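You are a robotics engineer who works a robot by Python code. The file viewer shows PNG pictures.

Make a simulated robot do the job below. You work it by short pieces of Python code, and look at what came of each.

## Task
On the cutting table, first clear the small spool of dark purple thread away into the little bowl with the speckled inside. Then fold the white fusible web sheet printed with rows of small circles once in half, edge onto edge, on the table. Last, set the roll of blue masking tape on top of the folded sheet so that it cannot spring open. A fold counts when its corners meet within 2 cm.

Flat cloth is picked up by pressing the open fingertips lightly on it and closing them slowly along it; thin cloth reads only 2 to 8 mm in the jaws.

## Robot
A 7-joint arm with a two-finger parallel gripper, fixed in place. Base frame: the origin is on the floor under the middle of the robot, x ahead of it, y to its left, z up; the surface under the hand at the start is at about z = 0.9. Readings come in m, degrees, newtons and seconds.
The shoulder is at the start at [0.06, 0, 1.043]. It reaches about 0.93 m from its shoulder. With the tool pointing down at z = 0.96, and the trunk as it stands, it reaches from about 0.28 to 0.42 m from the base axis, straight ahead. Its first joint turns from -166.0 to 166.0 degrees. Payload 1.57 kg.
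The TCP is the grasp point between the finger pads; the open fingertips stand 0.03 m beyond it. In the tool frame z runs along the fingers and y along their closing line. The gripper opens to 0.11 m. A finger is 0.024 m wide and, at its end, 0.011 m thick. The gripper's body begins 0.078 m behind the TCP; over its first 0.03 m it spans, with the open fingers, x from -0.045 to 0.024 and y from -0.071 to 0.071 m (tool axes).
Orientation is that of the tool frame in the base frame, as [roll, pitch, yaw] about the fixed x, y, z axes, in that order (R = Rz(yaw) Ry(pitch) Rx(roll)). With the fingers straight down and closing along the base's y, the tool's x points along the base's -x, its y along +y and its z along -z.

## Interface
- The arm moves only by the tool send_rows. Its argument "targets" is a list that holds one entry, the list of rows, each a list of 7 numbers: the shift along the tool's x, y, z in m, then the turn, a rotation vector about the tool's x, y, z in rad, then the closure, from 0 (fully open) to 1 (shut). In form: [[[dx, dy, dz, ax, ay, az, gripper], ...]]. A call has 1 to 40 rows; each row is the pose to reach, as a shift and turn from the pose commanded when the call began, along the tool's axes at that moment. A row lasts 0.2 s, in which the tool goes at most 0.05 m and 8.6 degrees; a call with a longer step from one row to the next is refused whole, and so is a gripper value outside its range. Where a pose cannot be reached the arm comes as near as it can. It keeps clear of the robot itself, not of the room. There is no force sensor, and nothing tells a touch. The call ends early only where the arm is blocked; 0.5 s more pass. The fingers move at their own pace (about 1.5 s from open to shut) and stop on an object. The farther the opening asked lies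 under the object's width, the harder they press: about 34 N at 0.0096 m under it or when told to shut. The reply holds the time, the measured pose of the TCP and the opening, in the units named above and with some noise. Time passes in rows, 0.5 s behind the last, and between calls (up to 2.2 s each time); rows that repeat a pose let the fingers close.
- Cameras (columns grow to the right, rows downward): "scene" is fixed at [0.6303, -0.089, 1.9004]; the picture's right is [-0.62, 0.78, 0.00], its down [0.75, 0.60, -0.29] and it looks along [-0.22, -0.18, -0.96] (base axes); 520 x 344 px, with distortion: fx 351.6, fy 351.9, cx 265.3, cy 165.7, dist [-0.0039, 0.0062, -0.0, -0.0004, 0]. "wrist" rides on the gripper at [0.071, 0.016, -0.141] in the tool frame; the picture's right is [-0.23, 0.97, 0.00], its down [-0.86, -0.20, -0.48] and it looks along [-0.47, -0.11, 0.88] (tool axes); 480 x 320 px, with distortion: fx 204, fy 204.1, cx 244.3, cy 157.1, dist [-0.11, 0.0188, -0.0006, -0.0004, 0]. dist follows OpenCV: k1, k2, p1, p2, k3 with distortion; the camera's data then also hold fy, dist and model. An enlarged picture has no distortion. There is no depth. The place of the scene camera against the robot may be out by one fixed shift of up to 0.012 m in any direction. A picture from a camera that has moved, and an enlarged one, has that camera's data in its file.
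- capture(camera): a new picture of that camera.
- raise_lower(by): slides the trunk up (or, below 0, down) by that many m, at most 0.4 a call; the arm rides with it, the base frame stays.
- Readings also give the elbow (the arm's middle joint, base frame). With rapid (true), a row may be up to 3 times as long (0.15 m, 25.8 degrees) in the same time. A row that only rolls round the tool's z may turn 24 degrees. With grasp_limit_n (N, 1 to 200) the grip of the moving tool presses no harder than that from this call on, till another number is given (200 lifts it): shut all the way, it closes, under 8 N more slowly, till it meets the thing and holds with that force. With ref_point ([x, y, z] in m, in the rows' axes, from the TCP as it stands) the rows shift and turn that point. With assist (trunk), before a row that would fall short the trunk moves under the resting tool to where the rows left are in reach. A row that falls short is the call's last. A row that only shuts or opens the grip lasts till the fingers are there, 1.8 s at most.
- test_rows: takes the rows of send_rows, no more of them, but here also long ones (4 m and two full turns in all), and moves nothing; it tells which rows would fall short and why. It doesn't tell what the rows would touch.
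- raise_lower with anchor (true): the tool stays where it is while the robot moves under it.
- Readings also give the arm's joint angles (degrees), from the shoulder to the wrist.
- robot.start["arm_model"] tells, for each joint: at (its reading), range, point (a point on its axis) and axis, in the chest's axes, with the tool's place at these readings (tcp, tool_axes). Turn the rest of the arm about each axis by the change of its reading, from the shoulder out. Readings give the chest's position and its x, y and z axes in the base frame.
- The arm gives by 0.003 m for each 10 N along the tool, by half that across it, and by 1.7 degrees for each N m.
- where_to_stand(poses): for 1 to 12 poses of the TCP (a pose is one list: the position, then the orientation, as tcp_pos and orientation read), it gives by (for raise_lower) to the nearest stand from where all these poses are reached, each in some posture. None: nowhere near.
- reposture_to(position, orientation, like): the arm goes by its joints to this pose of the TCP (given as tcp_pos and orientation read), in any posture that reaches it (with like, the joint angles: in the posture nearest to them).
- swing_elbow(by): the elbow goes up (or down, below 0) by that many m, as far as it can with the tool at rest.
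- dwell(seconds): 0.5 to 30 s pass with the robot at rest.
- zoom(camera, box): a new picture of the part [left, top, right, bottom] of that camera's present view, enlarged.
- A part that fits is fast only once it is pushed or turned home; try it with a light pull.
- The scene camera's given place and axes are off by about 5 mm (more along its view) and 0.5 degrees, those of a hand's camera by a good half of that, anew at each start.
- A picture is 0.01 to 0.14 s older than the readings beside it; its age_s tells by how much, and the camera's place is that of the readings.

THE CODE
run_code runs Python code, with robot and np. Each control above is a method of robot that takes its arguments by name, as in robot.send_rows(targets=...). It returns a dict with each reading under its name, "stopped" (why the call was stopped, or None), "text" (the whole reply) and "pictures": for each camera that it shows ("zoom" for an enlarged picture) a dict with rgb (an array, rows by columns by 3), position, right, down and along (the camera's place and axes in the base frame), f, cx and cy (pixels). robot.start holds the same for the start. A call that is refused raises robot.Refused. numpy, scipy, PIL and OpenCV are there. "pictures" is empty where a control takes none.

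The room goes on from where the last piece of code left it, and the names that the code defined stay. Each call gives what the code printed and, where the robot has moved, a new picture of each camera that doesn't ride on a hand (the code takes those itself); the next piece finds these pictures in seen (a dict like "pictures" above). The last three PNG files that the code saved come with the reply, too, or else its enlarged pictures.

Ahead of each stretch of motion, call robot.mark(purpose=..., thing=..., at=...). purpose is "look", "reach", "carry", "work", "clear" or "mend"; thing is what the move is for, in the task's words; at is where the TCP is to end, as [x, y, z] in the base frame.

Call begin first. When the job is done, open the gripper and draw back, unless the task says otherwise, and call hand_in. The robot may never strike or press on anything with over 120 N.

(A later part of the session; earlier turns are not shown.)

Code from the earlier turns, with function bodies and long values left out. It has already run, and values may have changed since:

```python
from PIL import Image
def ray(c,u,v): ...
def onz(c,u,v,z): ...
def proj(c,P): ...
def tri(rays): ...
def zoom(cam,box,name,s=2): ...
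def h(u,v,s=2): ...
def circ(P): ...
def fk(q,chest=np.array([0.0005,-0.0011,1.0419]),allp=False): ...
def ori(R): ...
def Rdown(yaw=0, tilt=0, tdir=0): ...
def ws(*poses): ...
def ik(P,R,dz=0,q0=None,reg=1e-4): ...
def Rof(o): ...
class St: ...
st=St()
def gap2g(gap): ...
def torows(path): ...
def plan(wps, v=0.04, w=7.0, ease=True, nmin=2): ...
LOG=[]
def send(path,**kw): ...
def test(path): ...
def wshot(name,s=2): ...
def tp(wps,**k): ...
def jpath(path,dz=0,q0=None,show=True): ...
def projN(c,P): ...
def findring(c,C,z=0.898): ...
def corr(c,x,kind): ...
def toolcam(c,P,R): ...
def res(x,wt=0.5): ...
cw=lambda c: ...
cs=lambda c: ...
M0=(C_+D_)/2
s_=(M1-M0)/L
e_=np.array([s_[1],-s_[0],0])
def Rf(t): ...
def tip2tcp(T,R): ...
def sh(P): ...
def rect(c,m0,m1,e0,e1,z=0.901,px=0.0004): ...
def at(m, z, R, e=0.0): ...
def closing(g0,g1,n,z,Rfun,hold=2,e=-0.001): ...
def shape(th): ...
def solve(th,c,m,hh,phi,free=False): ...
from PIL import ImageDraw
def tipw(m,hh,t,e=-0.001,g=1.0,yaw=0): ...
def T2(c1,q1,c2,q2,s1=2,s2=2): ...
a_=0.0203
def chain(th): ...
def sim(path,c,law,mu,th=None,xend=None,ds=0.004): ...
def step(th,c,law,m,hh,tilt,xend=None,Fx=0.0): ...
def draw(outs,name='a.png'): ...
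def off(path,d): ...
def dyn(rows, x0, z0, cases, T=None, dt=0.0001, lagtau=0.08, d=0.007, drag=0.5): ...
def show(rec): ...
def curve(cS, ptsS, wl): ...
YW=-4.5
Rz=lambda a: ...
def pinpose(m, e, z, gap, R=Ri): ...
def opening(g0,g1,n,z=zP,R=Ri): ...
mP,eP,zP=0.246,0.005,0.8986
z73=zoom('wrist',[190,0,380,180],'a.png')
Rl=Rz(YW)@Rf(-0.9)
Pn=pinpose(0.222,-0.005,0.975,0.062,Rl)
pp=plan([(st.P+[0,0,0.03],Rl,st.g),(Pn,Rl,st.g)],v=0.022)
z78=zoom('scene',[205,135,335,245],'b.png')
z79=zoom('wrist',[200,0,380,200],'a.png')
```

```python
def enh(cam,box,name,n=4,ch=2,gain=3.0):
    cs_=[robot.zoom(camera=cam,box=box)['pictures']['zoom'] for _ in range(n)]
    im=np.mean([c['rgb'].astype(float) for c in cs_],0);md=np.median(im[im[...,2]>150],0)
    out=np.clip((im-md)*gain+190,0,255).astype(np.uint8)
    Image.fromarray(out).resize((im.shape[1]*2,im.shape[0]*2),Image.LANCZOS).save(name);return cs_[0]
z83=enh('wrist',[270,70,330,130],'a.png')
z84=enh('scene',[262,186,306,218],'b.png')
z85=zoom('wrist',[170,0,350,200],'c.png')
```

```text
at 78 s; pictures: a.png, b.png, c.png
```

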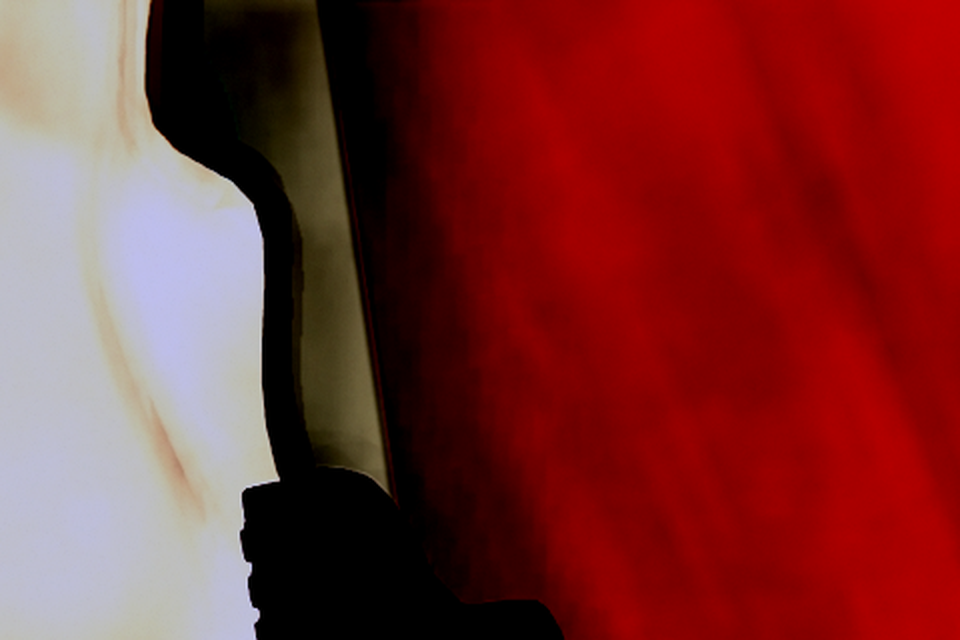

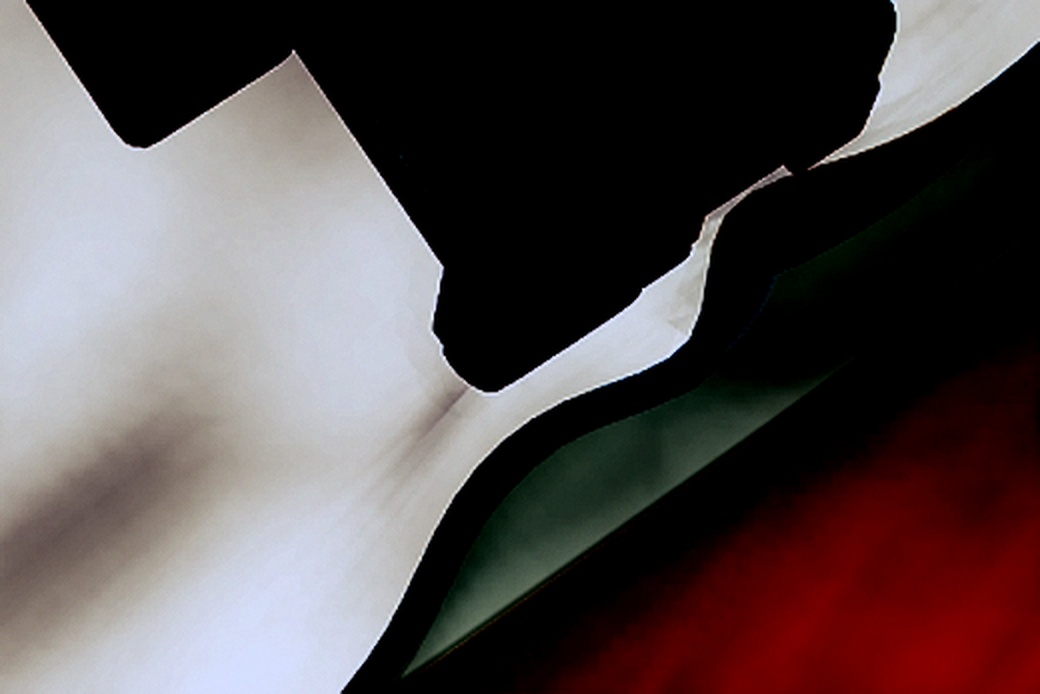

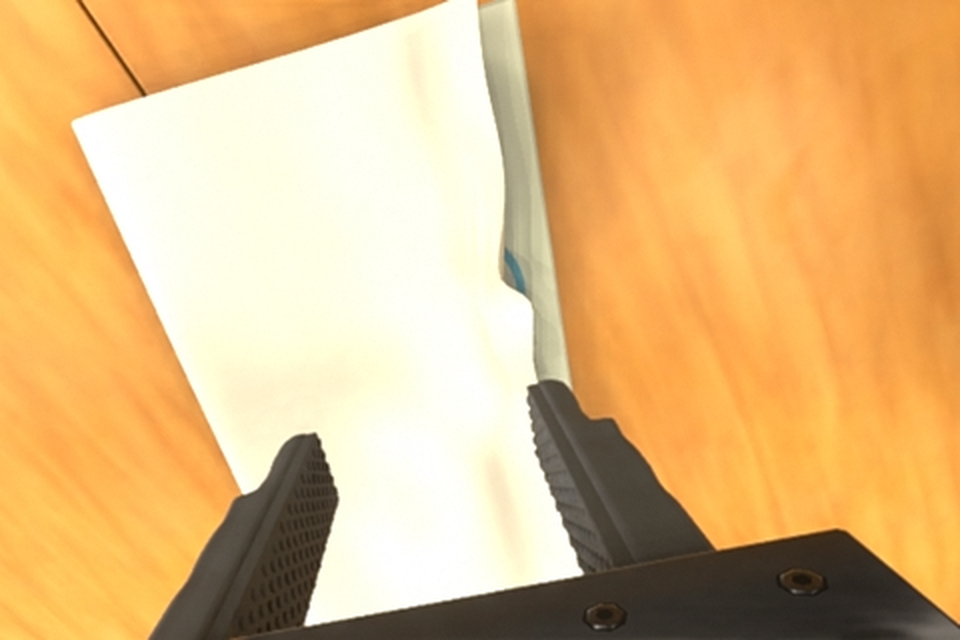

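```python
print('groove');curve(z84,[(462,392),(440,418),(410,450)],[(z83,[(90,280),(120,350),(155,420),(185,480),(205,520),(230,600)])])
for q in [(90,200),(95,290),(125,360),(165,440),(200,510)]: print([sh(onz(cw(z83),*h(*q),z)) for z in (0.91,0.92)])
print('edge');curve(z84,[(722,218),(706,280),(690,335),(640,372),(560,402),(500,440)],[(z83,[(148,0),(147,80),(155,125),(185,155),(235,182),(258,212),(264,260),(262,360),(268,430),(281,482)])])
print('foldN',[sh(onz(cw(z85),*h(72,123),z)) for z in (0.905,0.91,0.915)])
```

```text
groove
(462, 392) [0.2824 0.0015 0.9026] 0.0
(440, 418) [0.2833 0.0058 0.9018] 0.0
(410, 450) [0.2846 0.0121 0.9056] 0.0
[array([ 0.2814, -0.0262,  0.91  ]), array([ 0.281, -0.028,  0.92 ])]
[array([ 0.2794, -0.0168,  0.91  ]), array([ 0.2791, -0.019 ,  0.92  ])]
[array([ 0.2806, -0.0083,  0.91  ]), array([ 0.2803, -0.0109,  0.92  ])]
[array([0.2827, 0.002 , 0.91  ]), array([ 0.2823, -0.001 ,  0.92  ])]
[array([0.2846, 0.0113, 0.91  ]), array([0.2841, 0.0079, 0.92  ])]
edge
(722, 218) [ 0.2922 -0.028   0.9655] 0.0
(706, 280) [ 0.2929 -0.0287  0.9268] 0.0
(690, 335) [ 0.2961 -0.0246  0.9158] 0.0
(640, 372) [ 0.2965 -0.0155  0.921 ] 0.0001
(560, 402) [ 0.2936 -0.0044  0.9242] 0.0
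(500, 440) [0.2929 0.005  0.9258] 0.0
foldN [array([ 0.1647, -0.1229,  0.905 ]), array([ 0.167 , -0.1217,  0.91  ]), array([ 0.1692, -0.1206,  0.915 ])]
at 78 s; pictures: none, as the robot has not moved
```

```python
Ri=Rz(YW)@Rf(0);mP,eP,zP=0.277,-0.004,0.8978
path=[(pinpose(m,eP,z,0,Ri),Ri,1.0) for m,z in ((0.255,0.974),(0.257,0.971),(0.259,0.966),(0.261,0.958),(0.263,0.949),(0.266,0.940),(0.269,0.930),(0.273,0.920),(0.276,0.911),(mP,0.905),(mP,0.901),(mP,zP))]
robot.mark(purpose='mend',thing='white fusible web sheet',at=pinpose(mP,eP,zP,0.022,Ri).tolist())
r=send(path)
z86=zoom('wrist',[215,70,315,160],'a.png')
r=send(opening(0,0.02,5,z=zP,R=Ri))
z87=zoom('wrist',[215,70,315,160],'b.png')
z88=zoom('scene',[205,135,335,245],'c.png')
```

```text
t 80.8 tcp [0.4476, -0.1664, 0.9314] err mm [1.  1.  3.6] rot err [-0.1 -0.1  0.1] gap 0.0 stopped None q [23.3, -2.8, 40.9, 92.8, 0.1, 48.9, -4.7] trunk [-0.539, 0.051]
t 82.7 tcp [0.4506, -0.1589, 0.931] err mm [ 0.8 -0.9  3.2] rot err [ 0.1 -0.   0.1] gap 0.0194 stopped None q [22.2, -2.9, 40.9, 92.9, -0.1, 49.0, -3.5] trunk [-0.539, 0.051]
at 83 s; pictures: scene, a.png, b.png, c.png
```

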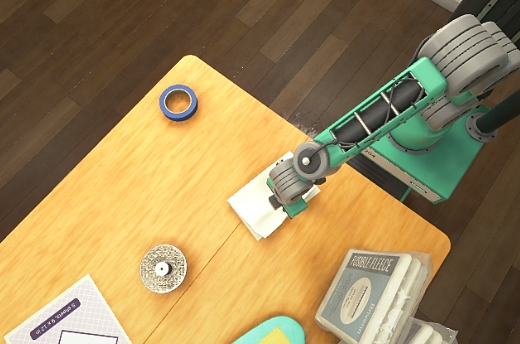

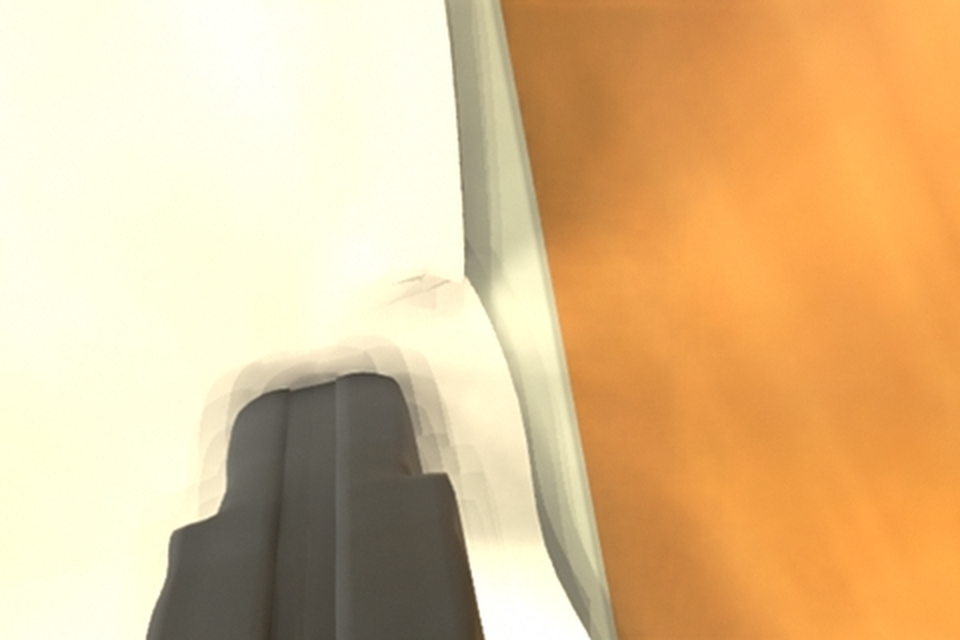

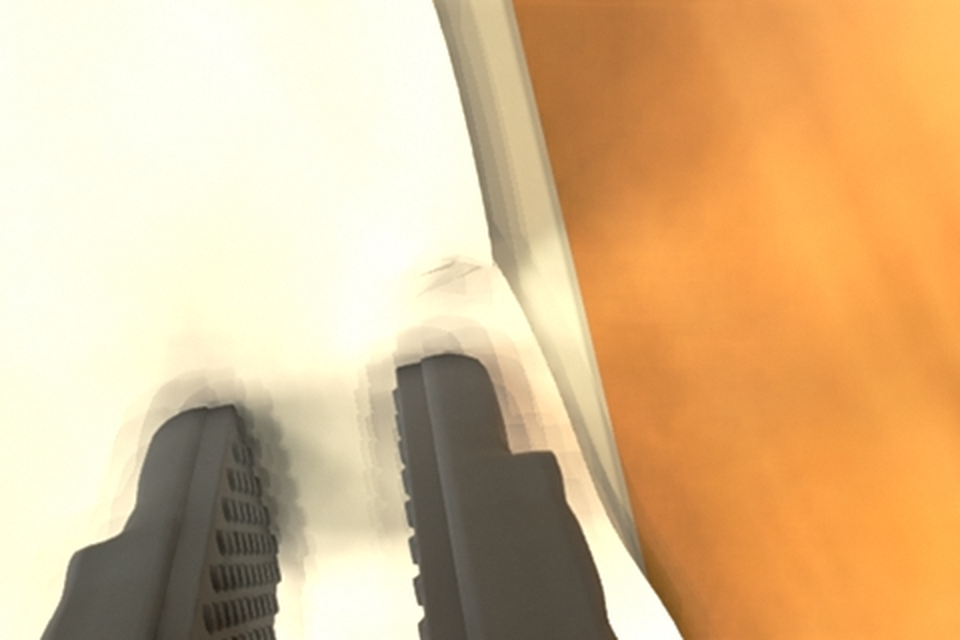

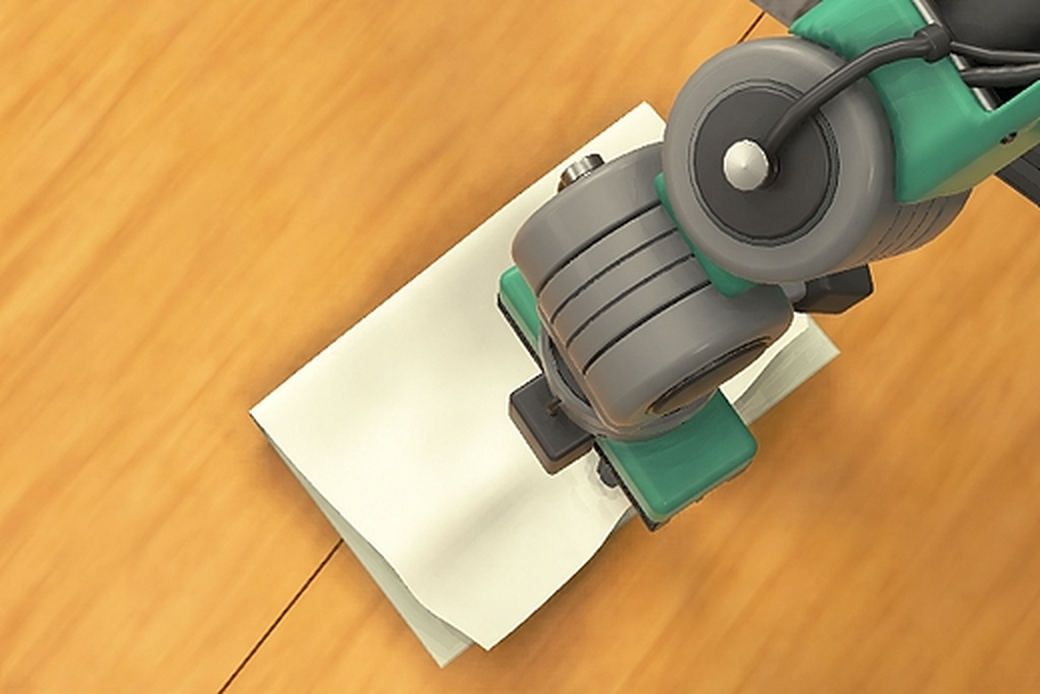

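```python
Pn=pinpose(0.280,-0.012,0.962,0.02,Ri)
robot.mark(purpose='mend',thing='white fusible web sheet',at=Pn.tolist())
pp=plan([(st.P+[0,0,0.025],Ri,st.g),(Pn,Ri,st.g)],v=0.02)
r=send(pp)
z89=zoom('scene',[205,135,345,255],'b.png')
z90=zoom('wrist',[150,0,330,160],'a.png')
z91=enh('wrist',[225,50,305,130],'c.png',gain=1.8)
```

```text
t 84.3 tcp [0.4442, -0.153, 0.9929] err mm [1.4 0.1 0.9] rot err [0.2 0.  0.1] gap 0.0206 stopped None q [21.8, -8.8, 37.0, 94.9, -0.3, 57.0, -3.0] trunk [-0.539, 0.051]
at 84 s; pictures: scene, b.png, a.png, c.png
```

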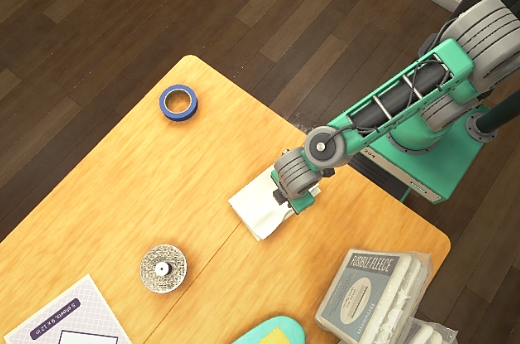

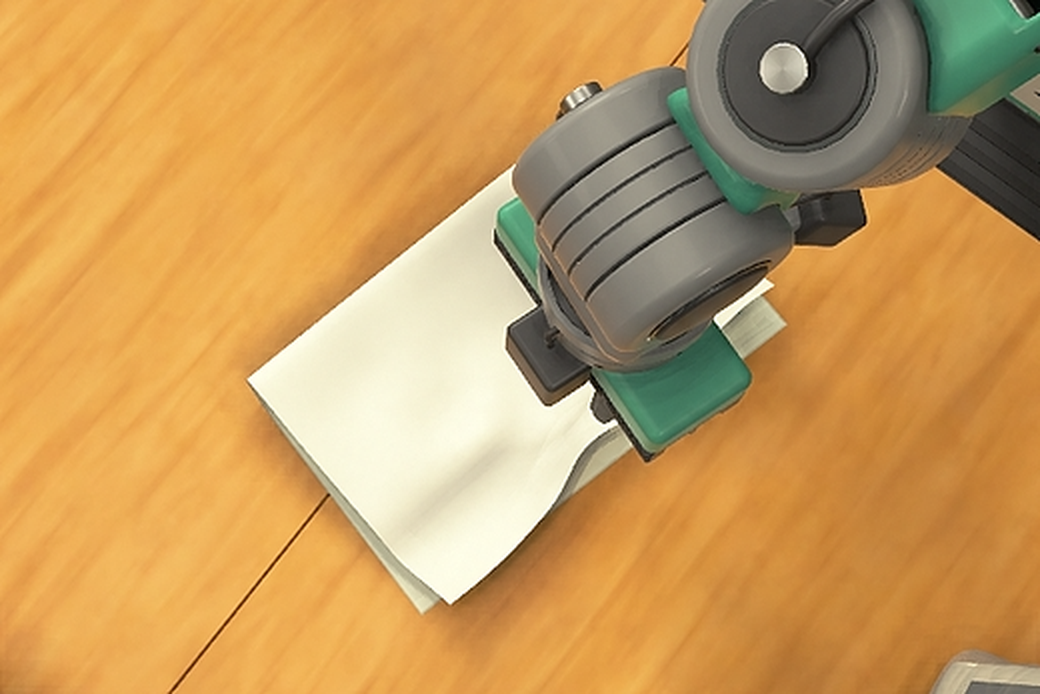

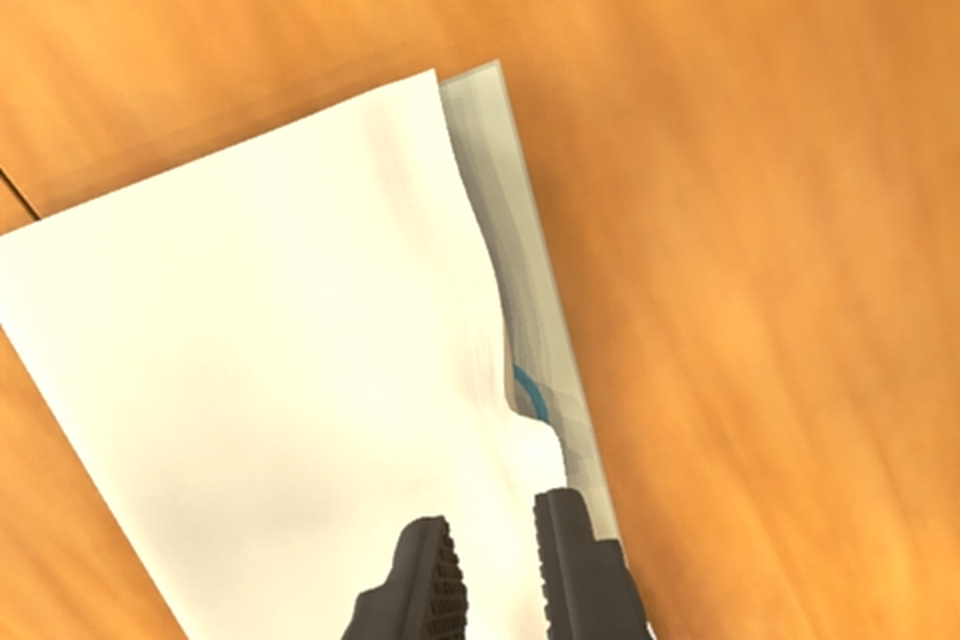

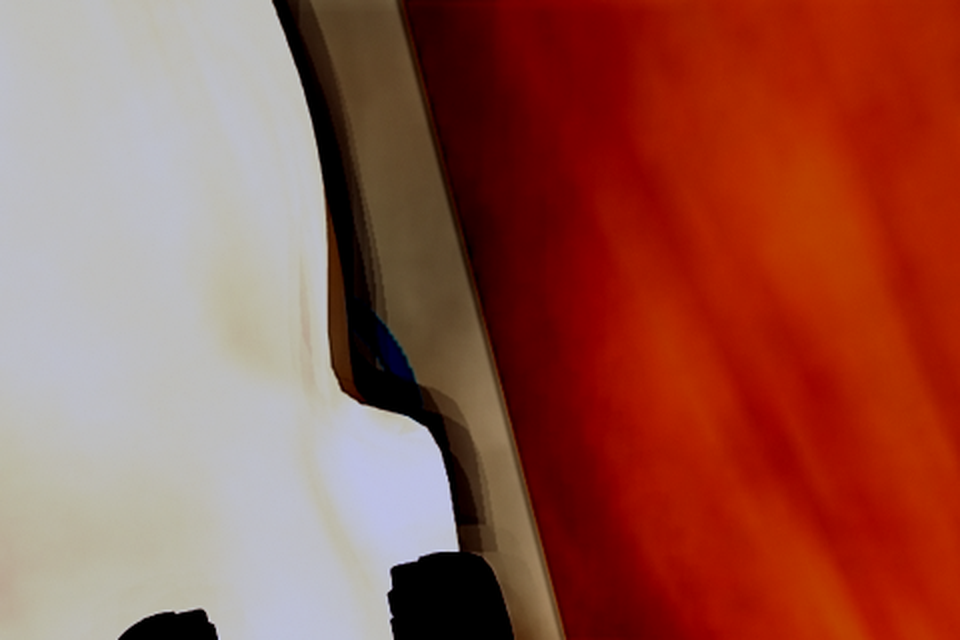

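```python
An=sh(onz(cs(z89),*h(788,325),0.9015));Bn=sh(onz(cs(z89),*h(424,615),0.9015));print(An,Bn,sh(onz(cw(z90),*h(499,60),0.9015)),'foldF',sh(onz(cs(z89),*h(246,380),0.91)))
Ao,Bo=np.array([0.3146,-0.1105]),np.array([0.3033,0.1171])
ang=np.arctan2(*(Bn-An)[:2][::-1])-np.arctan2(*(Bo-Ao)[::-1]);Rm=np.array([[np.cos(ang),-np.sin(ang)],[np.sin(ang),np.cos(ang)]])
tr=lambda p:np.r_[Rm@(np.array(p[:2])-(Ao+Bo)/2)+(An+Bn)[:2]/2,p[2]]
def w3(p): T=M0+p[0]*s_+p[1]*e_;T[2]=p[2];return T
pts=[(0.2961,-0.0246,0.916),(0.2965,-0.0155,0.921),(0.2936,-0.0044,0.924),(0.2929,0.005,0.926),(0.2794,-0.0168,0.91),(0.2827,0.002,0.907)]
for p in pts: print(tr(p),projN(cw(z91),w3(tr(p)))[0]*2)
print('edge angle',np.degrees(np.arctan2((Bn-An)[0],(Bn-An)[1])),'mid',(An+Bn)/2)
print([sh(onz(cs(z89),*h(*q),0.925)) for q in [(617,428),(590,443),(575,468),(562,497)]])
q=np.array(LOG[-1]['joint angles'])
for m,hh,t in ((0.30,0.012,25),(0.27,0.12,10),(0.2,0.25,0),(0.15,0.31,0),(0.22,0.23,-5),(0.29,0.15,-25),(0.22,0.10,-35),(0.165,0.025,-40)):
    P,R,_=tipw(m,hh,t);q,e=ik(P,R,0.09,q0=q,reg=1e-3);print(m,hh,t,P,q.round(),round(e,4))
```

```text
[ 0.3231 -0.1132  0.9015] [0.3253 0.1162 0.9015] [ 0.3224 -0.1122  0.9015] foldF [0.183  0.1172 0.91  ]
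[ 0.3097 -0.0256  0.916 ] [418.4282 416.9694]
[ 0.3107 -0.0166  0.921 ] [444.5971 486.4389]
[ 0.3084 -0.0053  0.924 ] [451.8302 572.7861]
[0.3083 0.0041 0.926 ] [469.2975 638.6809]
[ 0.2935 -0.0168  0.91  ] [325.9875 499.0215]
[0.2979 0.0017 0.907 ] [389.9095 599.2485]
edge angle 0.5514579872435317 mid [0.3242 0.0015 0.9015]
[array([ 0.3135, -0.0095,  0.925 ]), array([0.3112, 0.0053, 0.925 ]), array([0.3162, 0.0184, 0.925 ]), array([0.3232, 0.0319, 0.925 ])]
0.3 0.012 25 [ 0.4583 -0.1336  0.9397] [ -2.   4.  38.  93.  37.  47. -11.] 0.0
0.27 0.12 10 [ 0.4491 -0.1699  1.05  ] [ 14.  -8.  31.  93.  22.  62. -19.] 0.0
0.2 0.25 0 [ 0.4307 -0.2428  1.1805] [ 33.  -4.  21.  79.   0.  84. -19.] 0.0
0.15 0.31 0 [ 0.4185 -0.2913  1.2405] [ 39.   3.  15.  68.   0.  93. -25.] 0.0
0.22 0.23 -5 [ 0.435  -0.226   1.1604] [ 38.   2.  12.  86. -29.  81.   4.] 0.0
0.29 0.15 -25 [ 0.4496 -0.1679  1.0777] [ 45.  13.  12.  92. -60.  65.  24.] 0.0
0.22 0.1 -35 [ 0.4314 -0.2401  1.0251] [ 57.  32.   8.  81. -76.  64.  26.] 0.0
0.165 0.025 -40 [ 0.4174 -0.2955  0.9485] [ 62.  52.   5.  69. -82.  64.  26.] 0.0
at 84 s; pictures: none, as the robot has not moved
```

```python
NS=14
cases=[(l,c,mu) for l in('sin','lin') for c in (0.026,0.036) for mu in (0.03,0.1,0.25,0.5)]
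def init_fold():
    th=np.radians([-150,-180,-180,-170,-175,-200,-180+0,-90+0,0,0,0,0,0,0.]);th=np.radians([-150,-180,-190,-200,-180,-150,-60,0,0,0,0,0,0,0.])
    x,z=chain(th);return x+0.30,z+0.012
xi,zi=init_fold();zi=np.maximum(zi,0)
X0=np.tile(xi,(len(cases),1));Z0_=np.tile(zi,(len(cases),1))
def lin(wp,ns):
    out=[wp[0]]
    for a,b,n in zip(wp[:-1],wp[1:],ns):
        out+=[tuple(np.array(a)+(np.array(b)-np.array(a))*(k+1)/n) for k in range(n)]
    return out
def pic(rec,idx,name='a.png',every=3):
    img=Image.new('RGB',(1500,380*((len(idx)+2)//3)),'white');dr=ImageDraw.Draw(img)
    for jj,j in enumerate(idx):
        ox,oy=20+500*(jj%3),370+380*(jj//3);dr.text((ox,oy-360),str(cases[j]),fill='red')
        for k in list(range(0,len(rec),every))+[len(rec)-1]:
            X,Z=rec[k];f=k/(len(rec)-1);dr.line([(ox+a*950,oy-b*950) for a,b in zip(X[j],Z[j])],fill=(int(255*f),0,int(255*(1-f))),width=3 if k==len(rec)-1 else 1)
    img.save(name)
lift=lin([(0.30,0.012,25),(0.30,0.012,25),(0.27,0.10,15),(0.19,0.22,0),(0.165,0.305,0)],[2,4,5,4])
rec=dyn(lift,X0,Z0_,cases,d=0,drag=0.5,T=len(lift)*0.2+1.5);Xh,Zh=rec[-1];print(Xh[:,-1],Zh[:,-1]);pic(rec,[0,1,3,5,9,14])
Xh=np.full_like(Xh,0.165);Zh=np.tile(0.305-a_*np.arange(NS+1),(len(cases),1))
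for name,lay in dict(a=lin([(0.165,0.305,0),(0.215,0.27,0),(0.31,0.16,-15)],[2,4]),b=lin([(0.165,0.305,0),(0.195,0.29,0),(0.23,0.26,0),(0.32,0.15,-15)],[1,1,4]),c=lin([(0.165,0.305,0),(0.20,0.285,0),(0.235,0.255,0),(0.27,0.22,-5),(0.305,0.185,-10),(0.32,0.15,-15)],[1,1,1,1,1])).items():
    rec=dyn(lay,Xh,Zh,cases,d=0,lagtau=0.1,T=len(lay)*0.2+1.5);print(name,rec[-1][0][:,-1])
pic(rec,[0,1,3,5,9,14],'b.png',2)
```

```text
[0.1668 0.1911 0.1956 0.1813 0.1727 0.173  0.1905 0.1944 0.1869 0.1733
 0.1745 0.1773 0.1796 0.1701 0.1899 0.1936] [0.021  0.0225 0.0229 0.0217 0.0211 0.0208 0.0218 0.0222 0.0219 0.0212
 0.0214 0.0212 0.0215 0.021  0.0217 0.0221]
a [0.1697 0.1827 0.1801 0.1746 0.1628 0.1689 0.1735 0.1731 0.1692 0.1823
 0.1797 0.1744 0.1624 0.1685 0.1733 0.1731]
b [0.1643 0.194  0.1922 0.1866 0.1599 0.1783 0.1817 0.1786 0.1637 0.193
 0.1919 0.1863 0.1598 0.1776 0.1815 0.1785]
c [0.1664 0.1959 0.19   0.1858 0.1592 0.1772 0.1808 0.1784 0.1662 0.1941
 0.1898 0.1856 0.159  0.1763 0.1805 0.1782]
at 84 s; pictures: a.png, b.png
```

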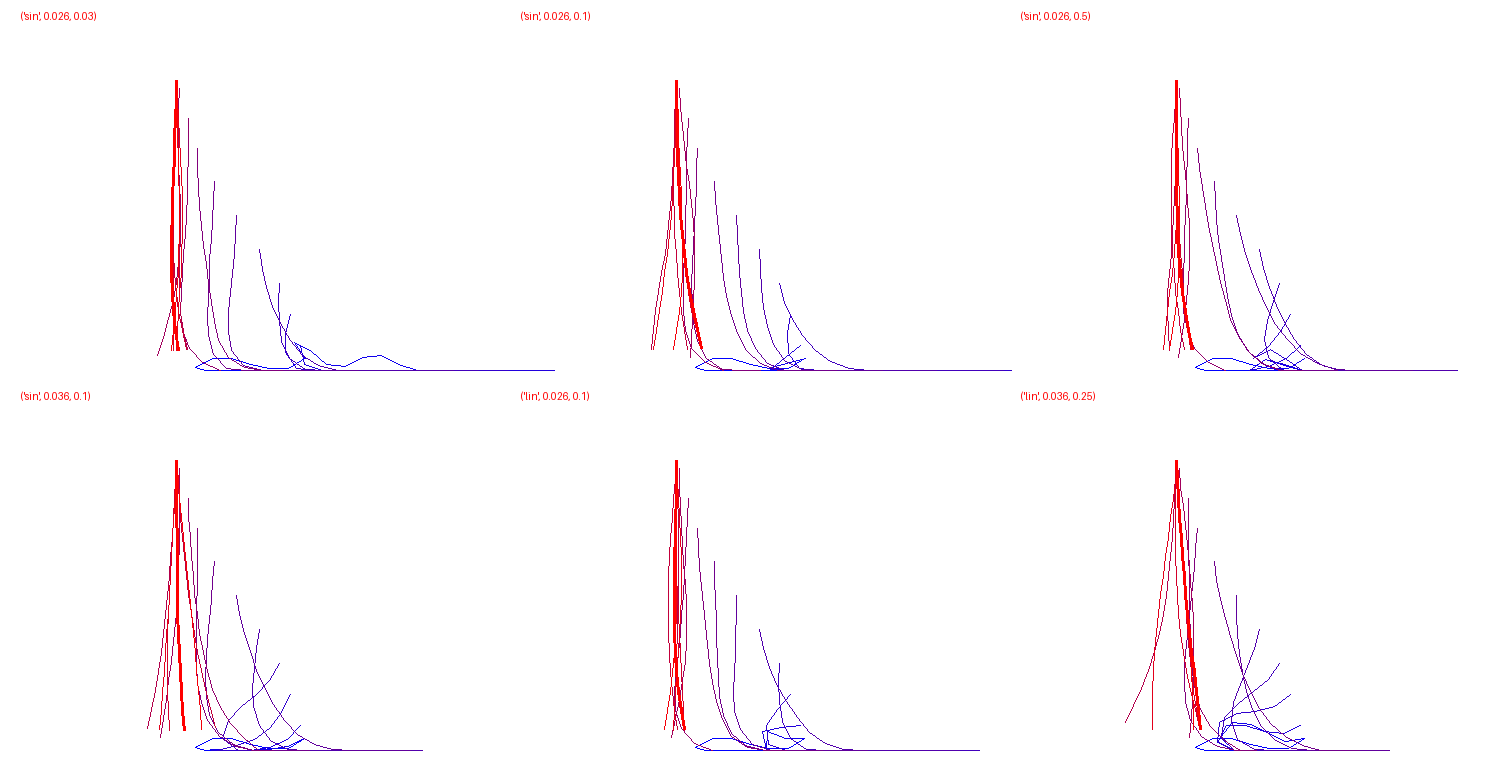

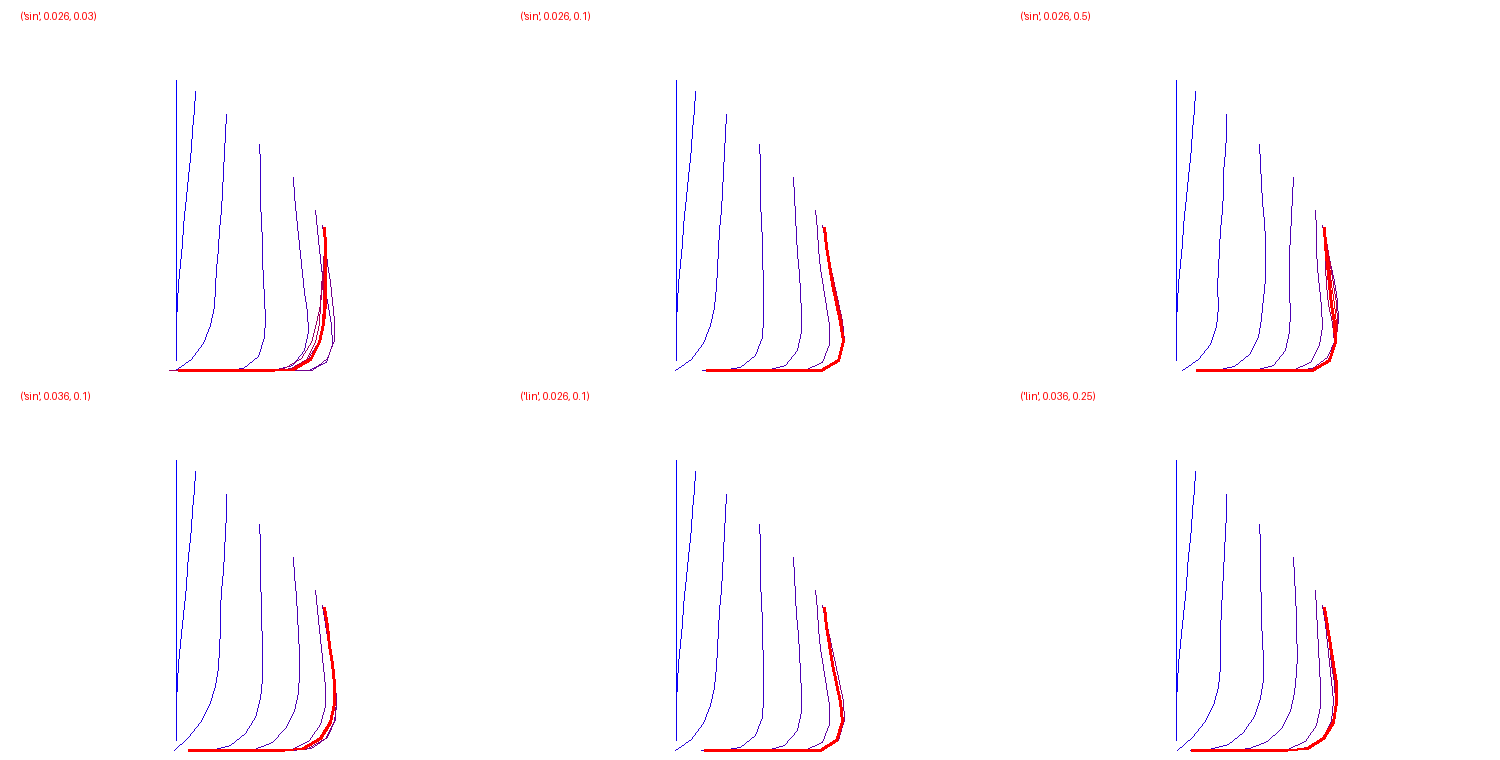

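```python
gL=gap2g(0.0206)
Pl,Rl,_=tipw(0.302,0.013,28,e=0.002,g=gL)
robot.mark(purpose='mend',thing='white fusible web sheet',at=Pl.tolist())
pp=plan([tipw(0.311,0.052,20,e=-0.001,g=st.g),(Pl-0.026*Rl[:,2],Rl,st.g)],v=0.02,w=6.5)
test(pp+[(Pl,Rl,st.g)])
r=send(pp)
z92=zoom('wrist',[190,50,320,170],'a.png')
z93=zoom('scene',[235,165,335,245],'b.png')
```

```text
8 every row is in reach
t 86.2 tcp [0.4655, -0.1181, 0.9629] err mm [ 0.5  1.1 -0. ] rot err [-0.1 -0.3  0.1] gap 0.0206 stopped None q [-5.9, 4.6, 36.8, 90.0, 43.5, 50.1, -13.6] trunk [-0.539, 0.051]
at 86 s; pictures: scene, a.png, b.png
```

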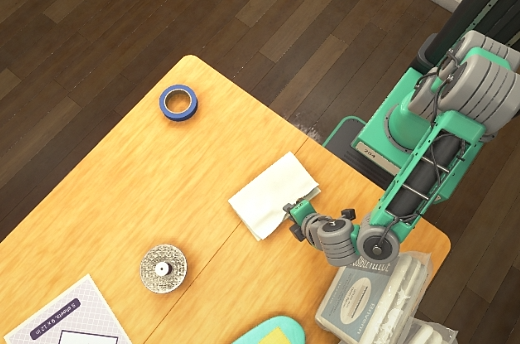

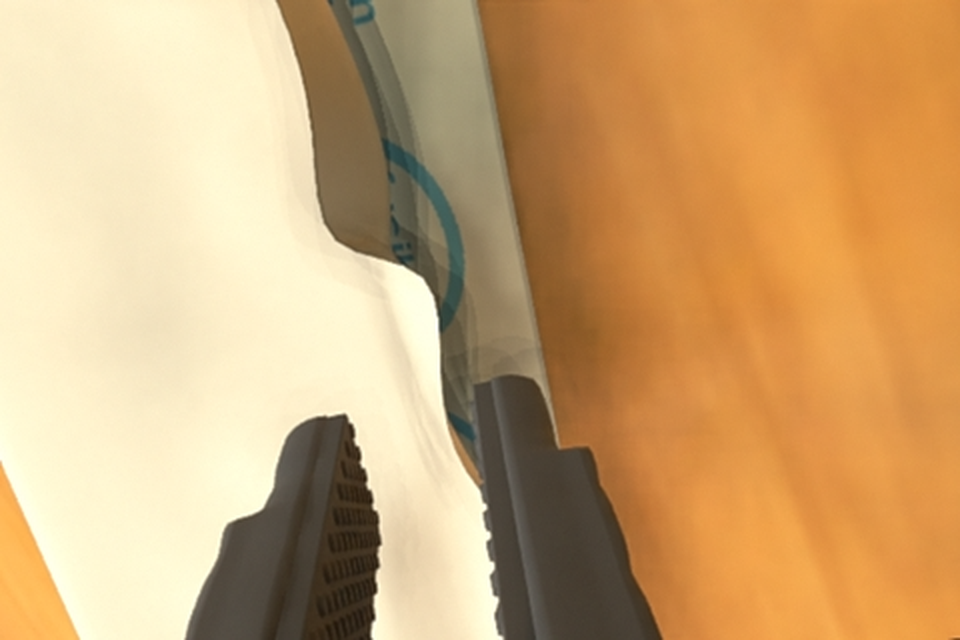

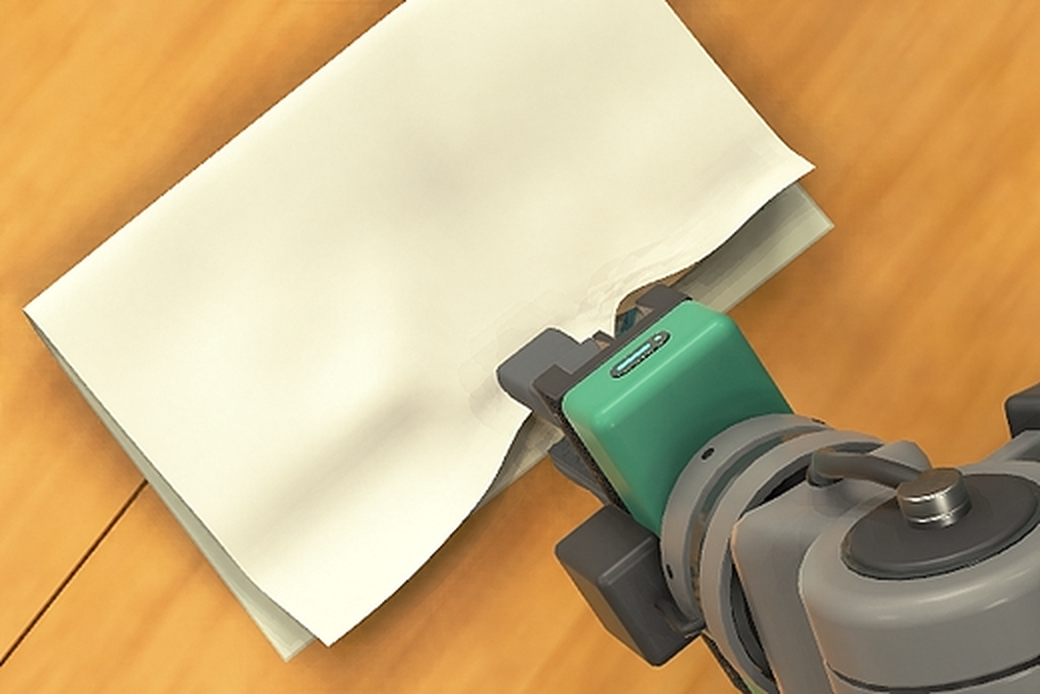

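```python
wl=[(z92,[(278,0),(300,70),(314,150),(322,220),(336,242),(380,260),(420,275),(437,305),(441,370),(446,430),(462,465),(482,490)])]
curve(z89,[(617,428),(603,434),(590,443),(580,457),(575,468)],wl)
curve(z93,[(690,265),(650,283),(622,300),(614,325),(528,418),(510,455)],wl)
r=LOG[-1];Pm_,Rm_=np.array(r['tcp_pos']),Rof(r['orientation'])
for p in [(0.3107,-0.0166,0.921),(0.3084,-0.0053,0.924),(0.3083,0.0041,0.926),(0.313,0.014,0.925),(0.2979,0.0017,0.907)]: print(Rm_.T@(w3(p)-Pm_),projN(cw(z92),w3(p))[0]*2)
```

```text
(617, 428) [ 0.3132 -0.01    0.9222] 0.0
(603, 434) [ 0.3112 -0.003   0.9208] 0.0
(590, 443) [0.3109 0.0048 0.9214] 0.0
(580, 457) [0.3132 0.0127 0.9211] 0.0
(575, 468) [0.3151 0.0172 0.9198] 0.0008
(690, 265) [ 0.3065 -0.06    0.9326] 0.0
(650, 283) [ 0.3031 -0.0465  0.9303] 0.0001
(622, 300) [ 0.3017 -0.0363  0.9285] 0.0
(614, 325) [ 0.3059 -0.0302  0.9229] 0.0001
(528, 418) [0.3124 0.0102 0.9217] 0.0
(510, 455) [0.3155 0.0196 0.9173] 0.0029
[0.0191 0.0031 0.0457] [423.383  327.5776]
[ 0.0077 -0.0003  0.0442] [419.1111 393.0321]
[-0.0017 -0.0014  0.0425] [425.1709 444.0723]
[-0.0116  0.0033  0.0412] [460.5259 488.9864]
[ 0.0008 -0.0016  0.0642] [421.8788 394.5642]
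at 86 s; pictures: none, as the robot has not moved
```

```python
g0=st.g
pp=[tipw(0.3155,0.031,28,0.002,g0),tipw(0.311,0.0225,28,0.002,g0),tipw(0.307,0.0155,28,0.002,g0),tipw(0.3055,0.0128,28,0.002,g0),
    tipw(0.3053,0.0125,28,0.002,gap2g(0.0155)),tipw(0.305,0.012,28,0.002,gap2g(0.0105)),tipw(0.3042,0.0108,28,0.002,gap2g(0.0055)),tipw(0.3034,0.0095,28,0.002,1.0),tipw(0.3026,0.0082,28,0.002,1.0),tipw(0.3023,0.0078,28,0.002,1.0)]
robot.mark(purpose='mend',thing='white fusible web sheet',at=pp[-1][0].tolist())
r=send(pp)
z94=zoom('wrist',[190,50,320,170],'a.png')
z95=zoom('scene',[225,155,335,245],'b.png')
```

```text
t 89.1 tcp [0.4627, -0.1319, 0.9359] err mm [ 0.6 -1.2  1.1] rot err [-0.  -0.2 -0. ] gap 0.0017 stopped None q [-3.9, 6.1, 38.7, 90.0, 40.6, 46.7, -11.6] trunk [-0.539, 0.051]
at 89 s; pictures: scene, a.png, b.png
```

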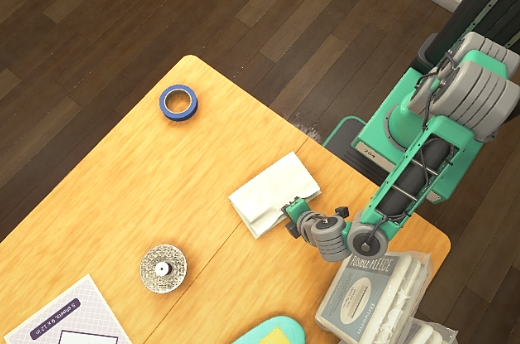

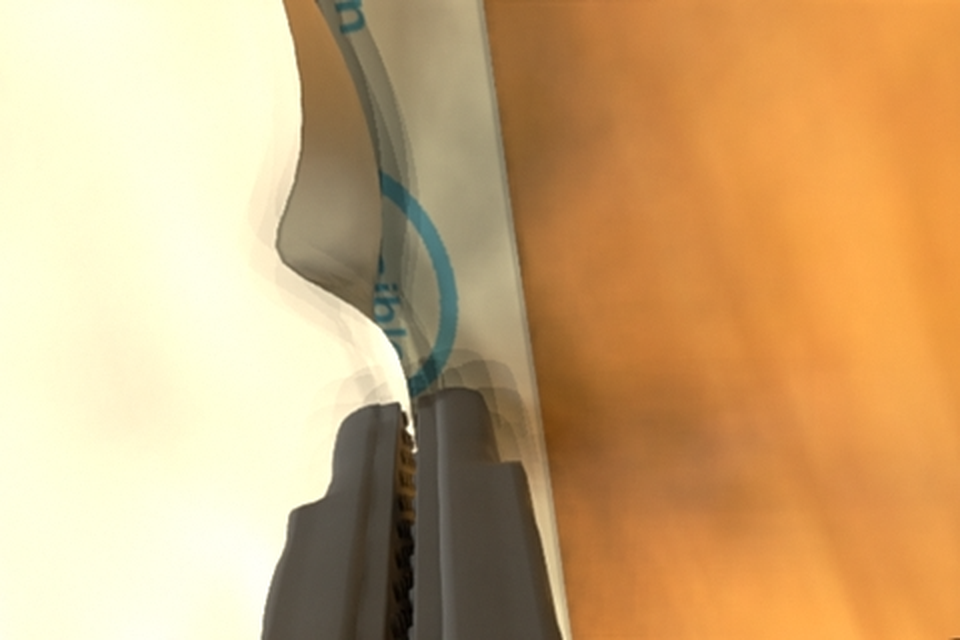

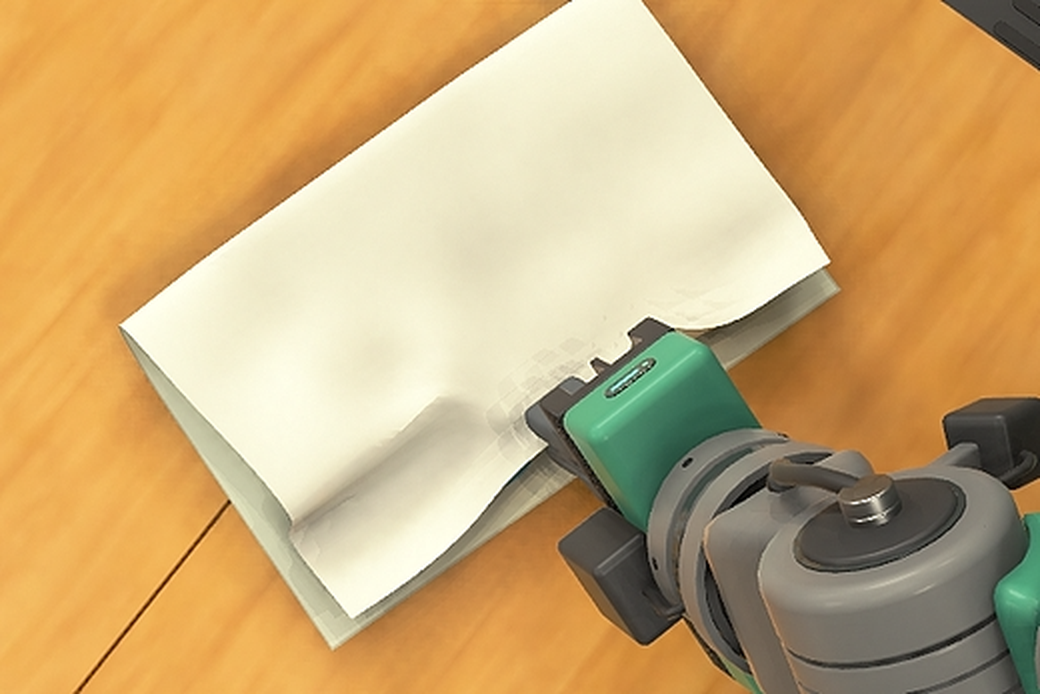

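```python
wps=[tipw(0.29,0.05,23,0.002),tipw(0.255,0.13,8,0.0,yaw=-3),tipw(0.205,0.225,0,-0.005,yaw=-7),tipw(0.175,0.308,0,-0.01,yaw=-10)]
pp=plan(wps,v=0.025,w=5)
t_=robot.test_rows(targets=[torows(pp)])['text'];print(len(pp),t_)
if 'every row' in t_:
    robot.mark(purpose='mend',thing='white fusible web sheet',at=wps[-1][0].tolist())
    r=send(pp)
    W20=wshot('w.png',3)
    z96=zoom('scene',[190,95,350,245],'b.png')
```

```text
16 every row is in reach
t 92.8 tcp [0.4158, -0.2656, 1.2387] err mm [-0.1 -0.7  0.2] rot err [-0.1 -0.1  0.3] gap 0.0017 stopped None q [36.9, -1.6, 17.9, 71.0, -1.0, 92.5, -12.0] trunk [-0.539, 0.051]
at 94 s; pictures: scene, w.png, b.png
```

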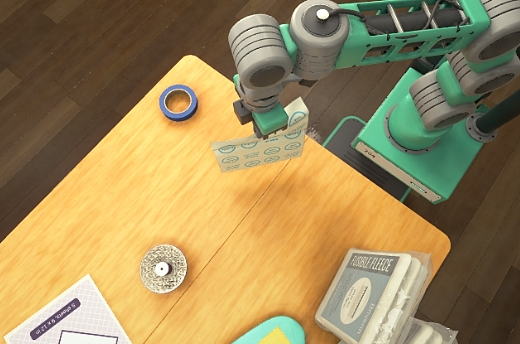

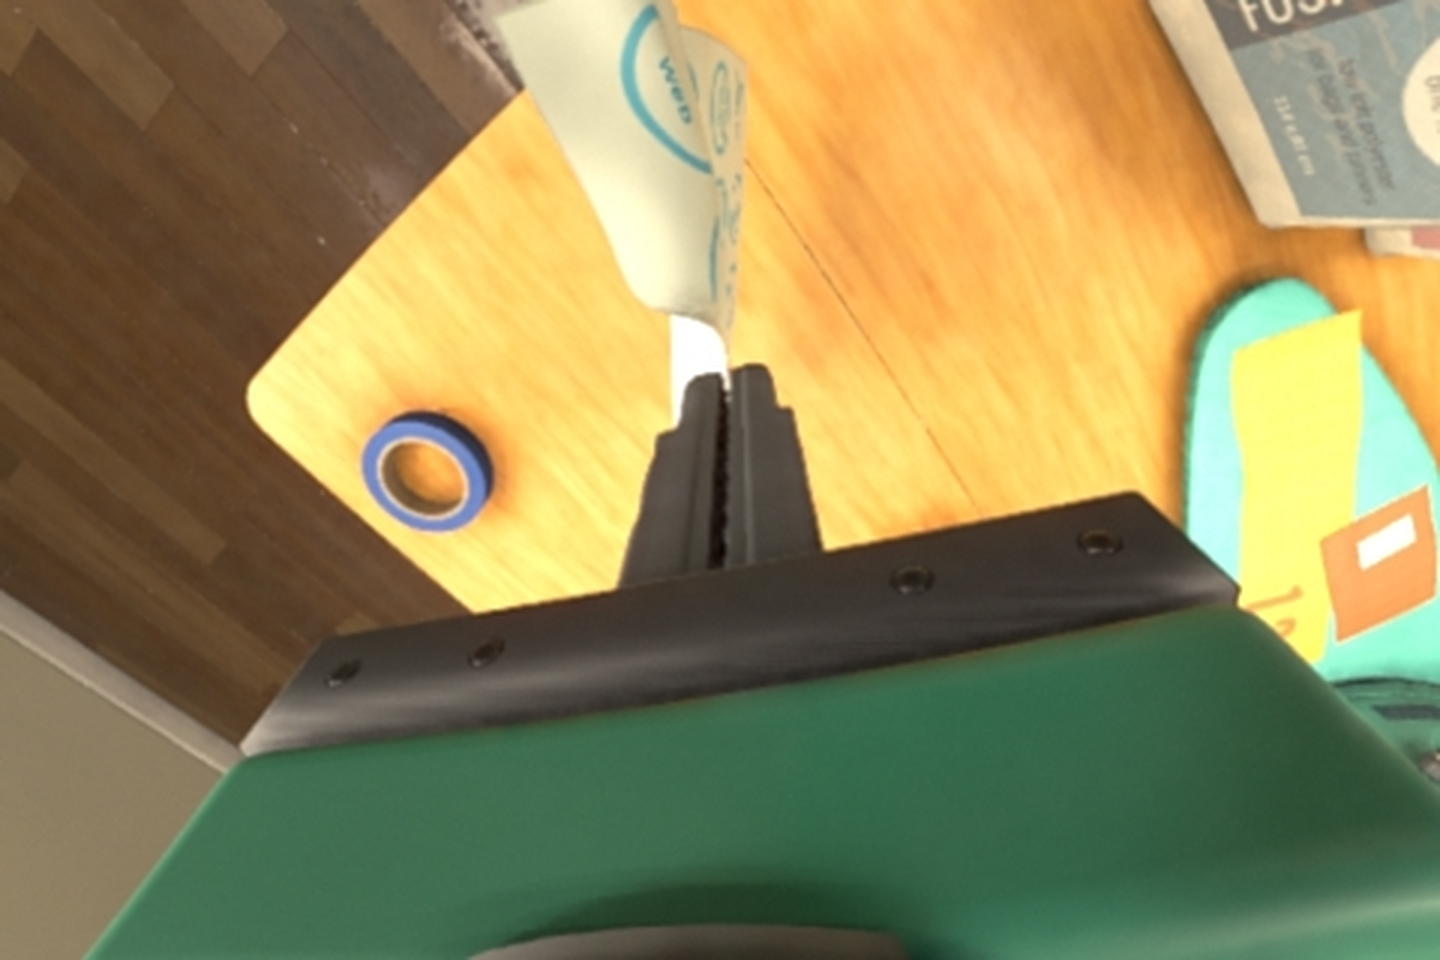

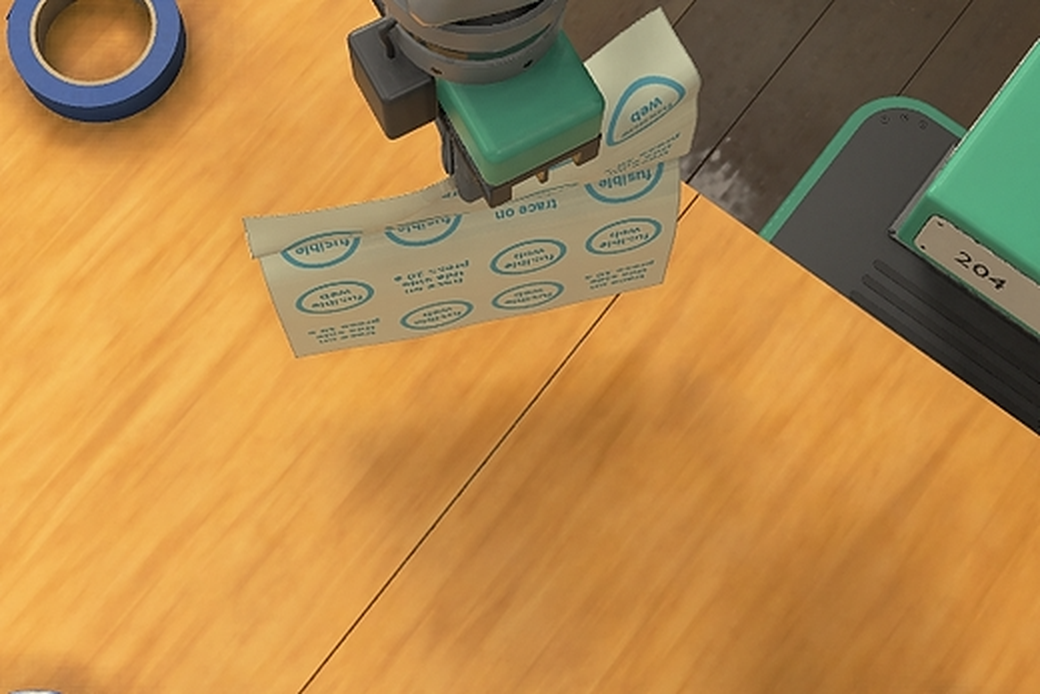

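```python
z97=zoom('scene',[205,95,315,180],'a.png')
z98=zoom('wrist',[150,0,300,140],'b.png')
z99=zoom('scene',[205,125,265,175],'c.png')
for n,q in dict(B=(296,358),A=(663,283)).items(): print(n,[sh(onz(cs(z96),*h(*q),z)) for z in (0.901,0.92,0.94)])
for n,q in dict(C=(243,216),D=(661,8),zfar=(251,256)).items(): print(n,[sh(onz(cs(z96),*h(*q),z)) for z in (1.16,1.19,1.22)])
print('D',T2(z96,(661,8),W20,(497,14),2,3))
```

```text
B [array([0.1023, 0.0817, 0.901 ]), array([0.1079, 0.0831, 0.92  ]), array([0.1139, 0.0844, 0.94  ])]
A [array([ 0.205 , -0.1339,  0.901 ]), array([ 0.2087, -0.1284,  0.92  ]), array([ 0.2125, -0.1227,  0.94  ])]
C [array([0.1062, 0.0786, 1.16  ]), array([0.1181, 0.0816, 1.19  ]), array([0.13  , 0.0845, 1.22  ])]
D [array([ 0.1426, -0.1502,  1.16  ]), array([ 0.153 , -0.1379,  1.19  ]), array([ 0.1634, -0.1256,  1.22  ])]
zfar [array([0.1252, 0.0873, 1.16  ]), array([0.1363, 0.0898, 1.19  ]), array([0.1474, 0.0924, 1.22  ])]
D (array([ 0.1691, -0.1182,  1.2373]), np.float64(0.0004))
at 94 s; pictures: a.png, b.png, c.png
```

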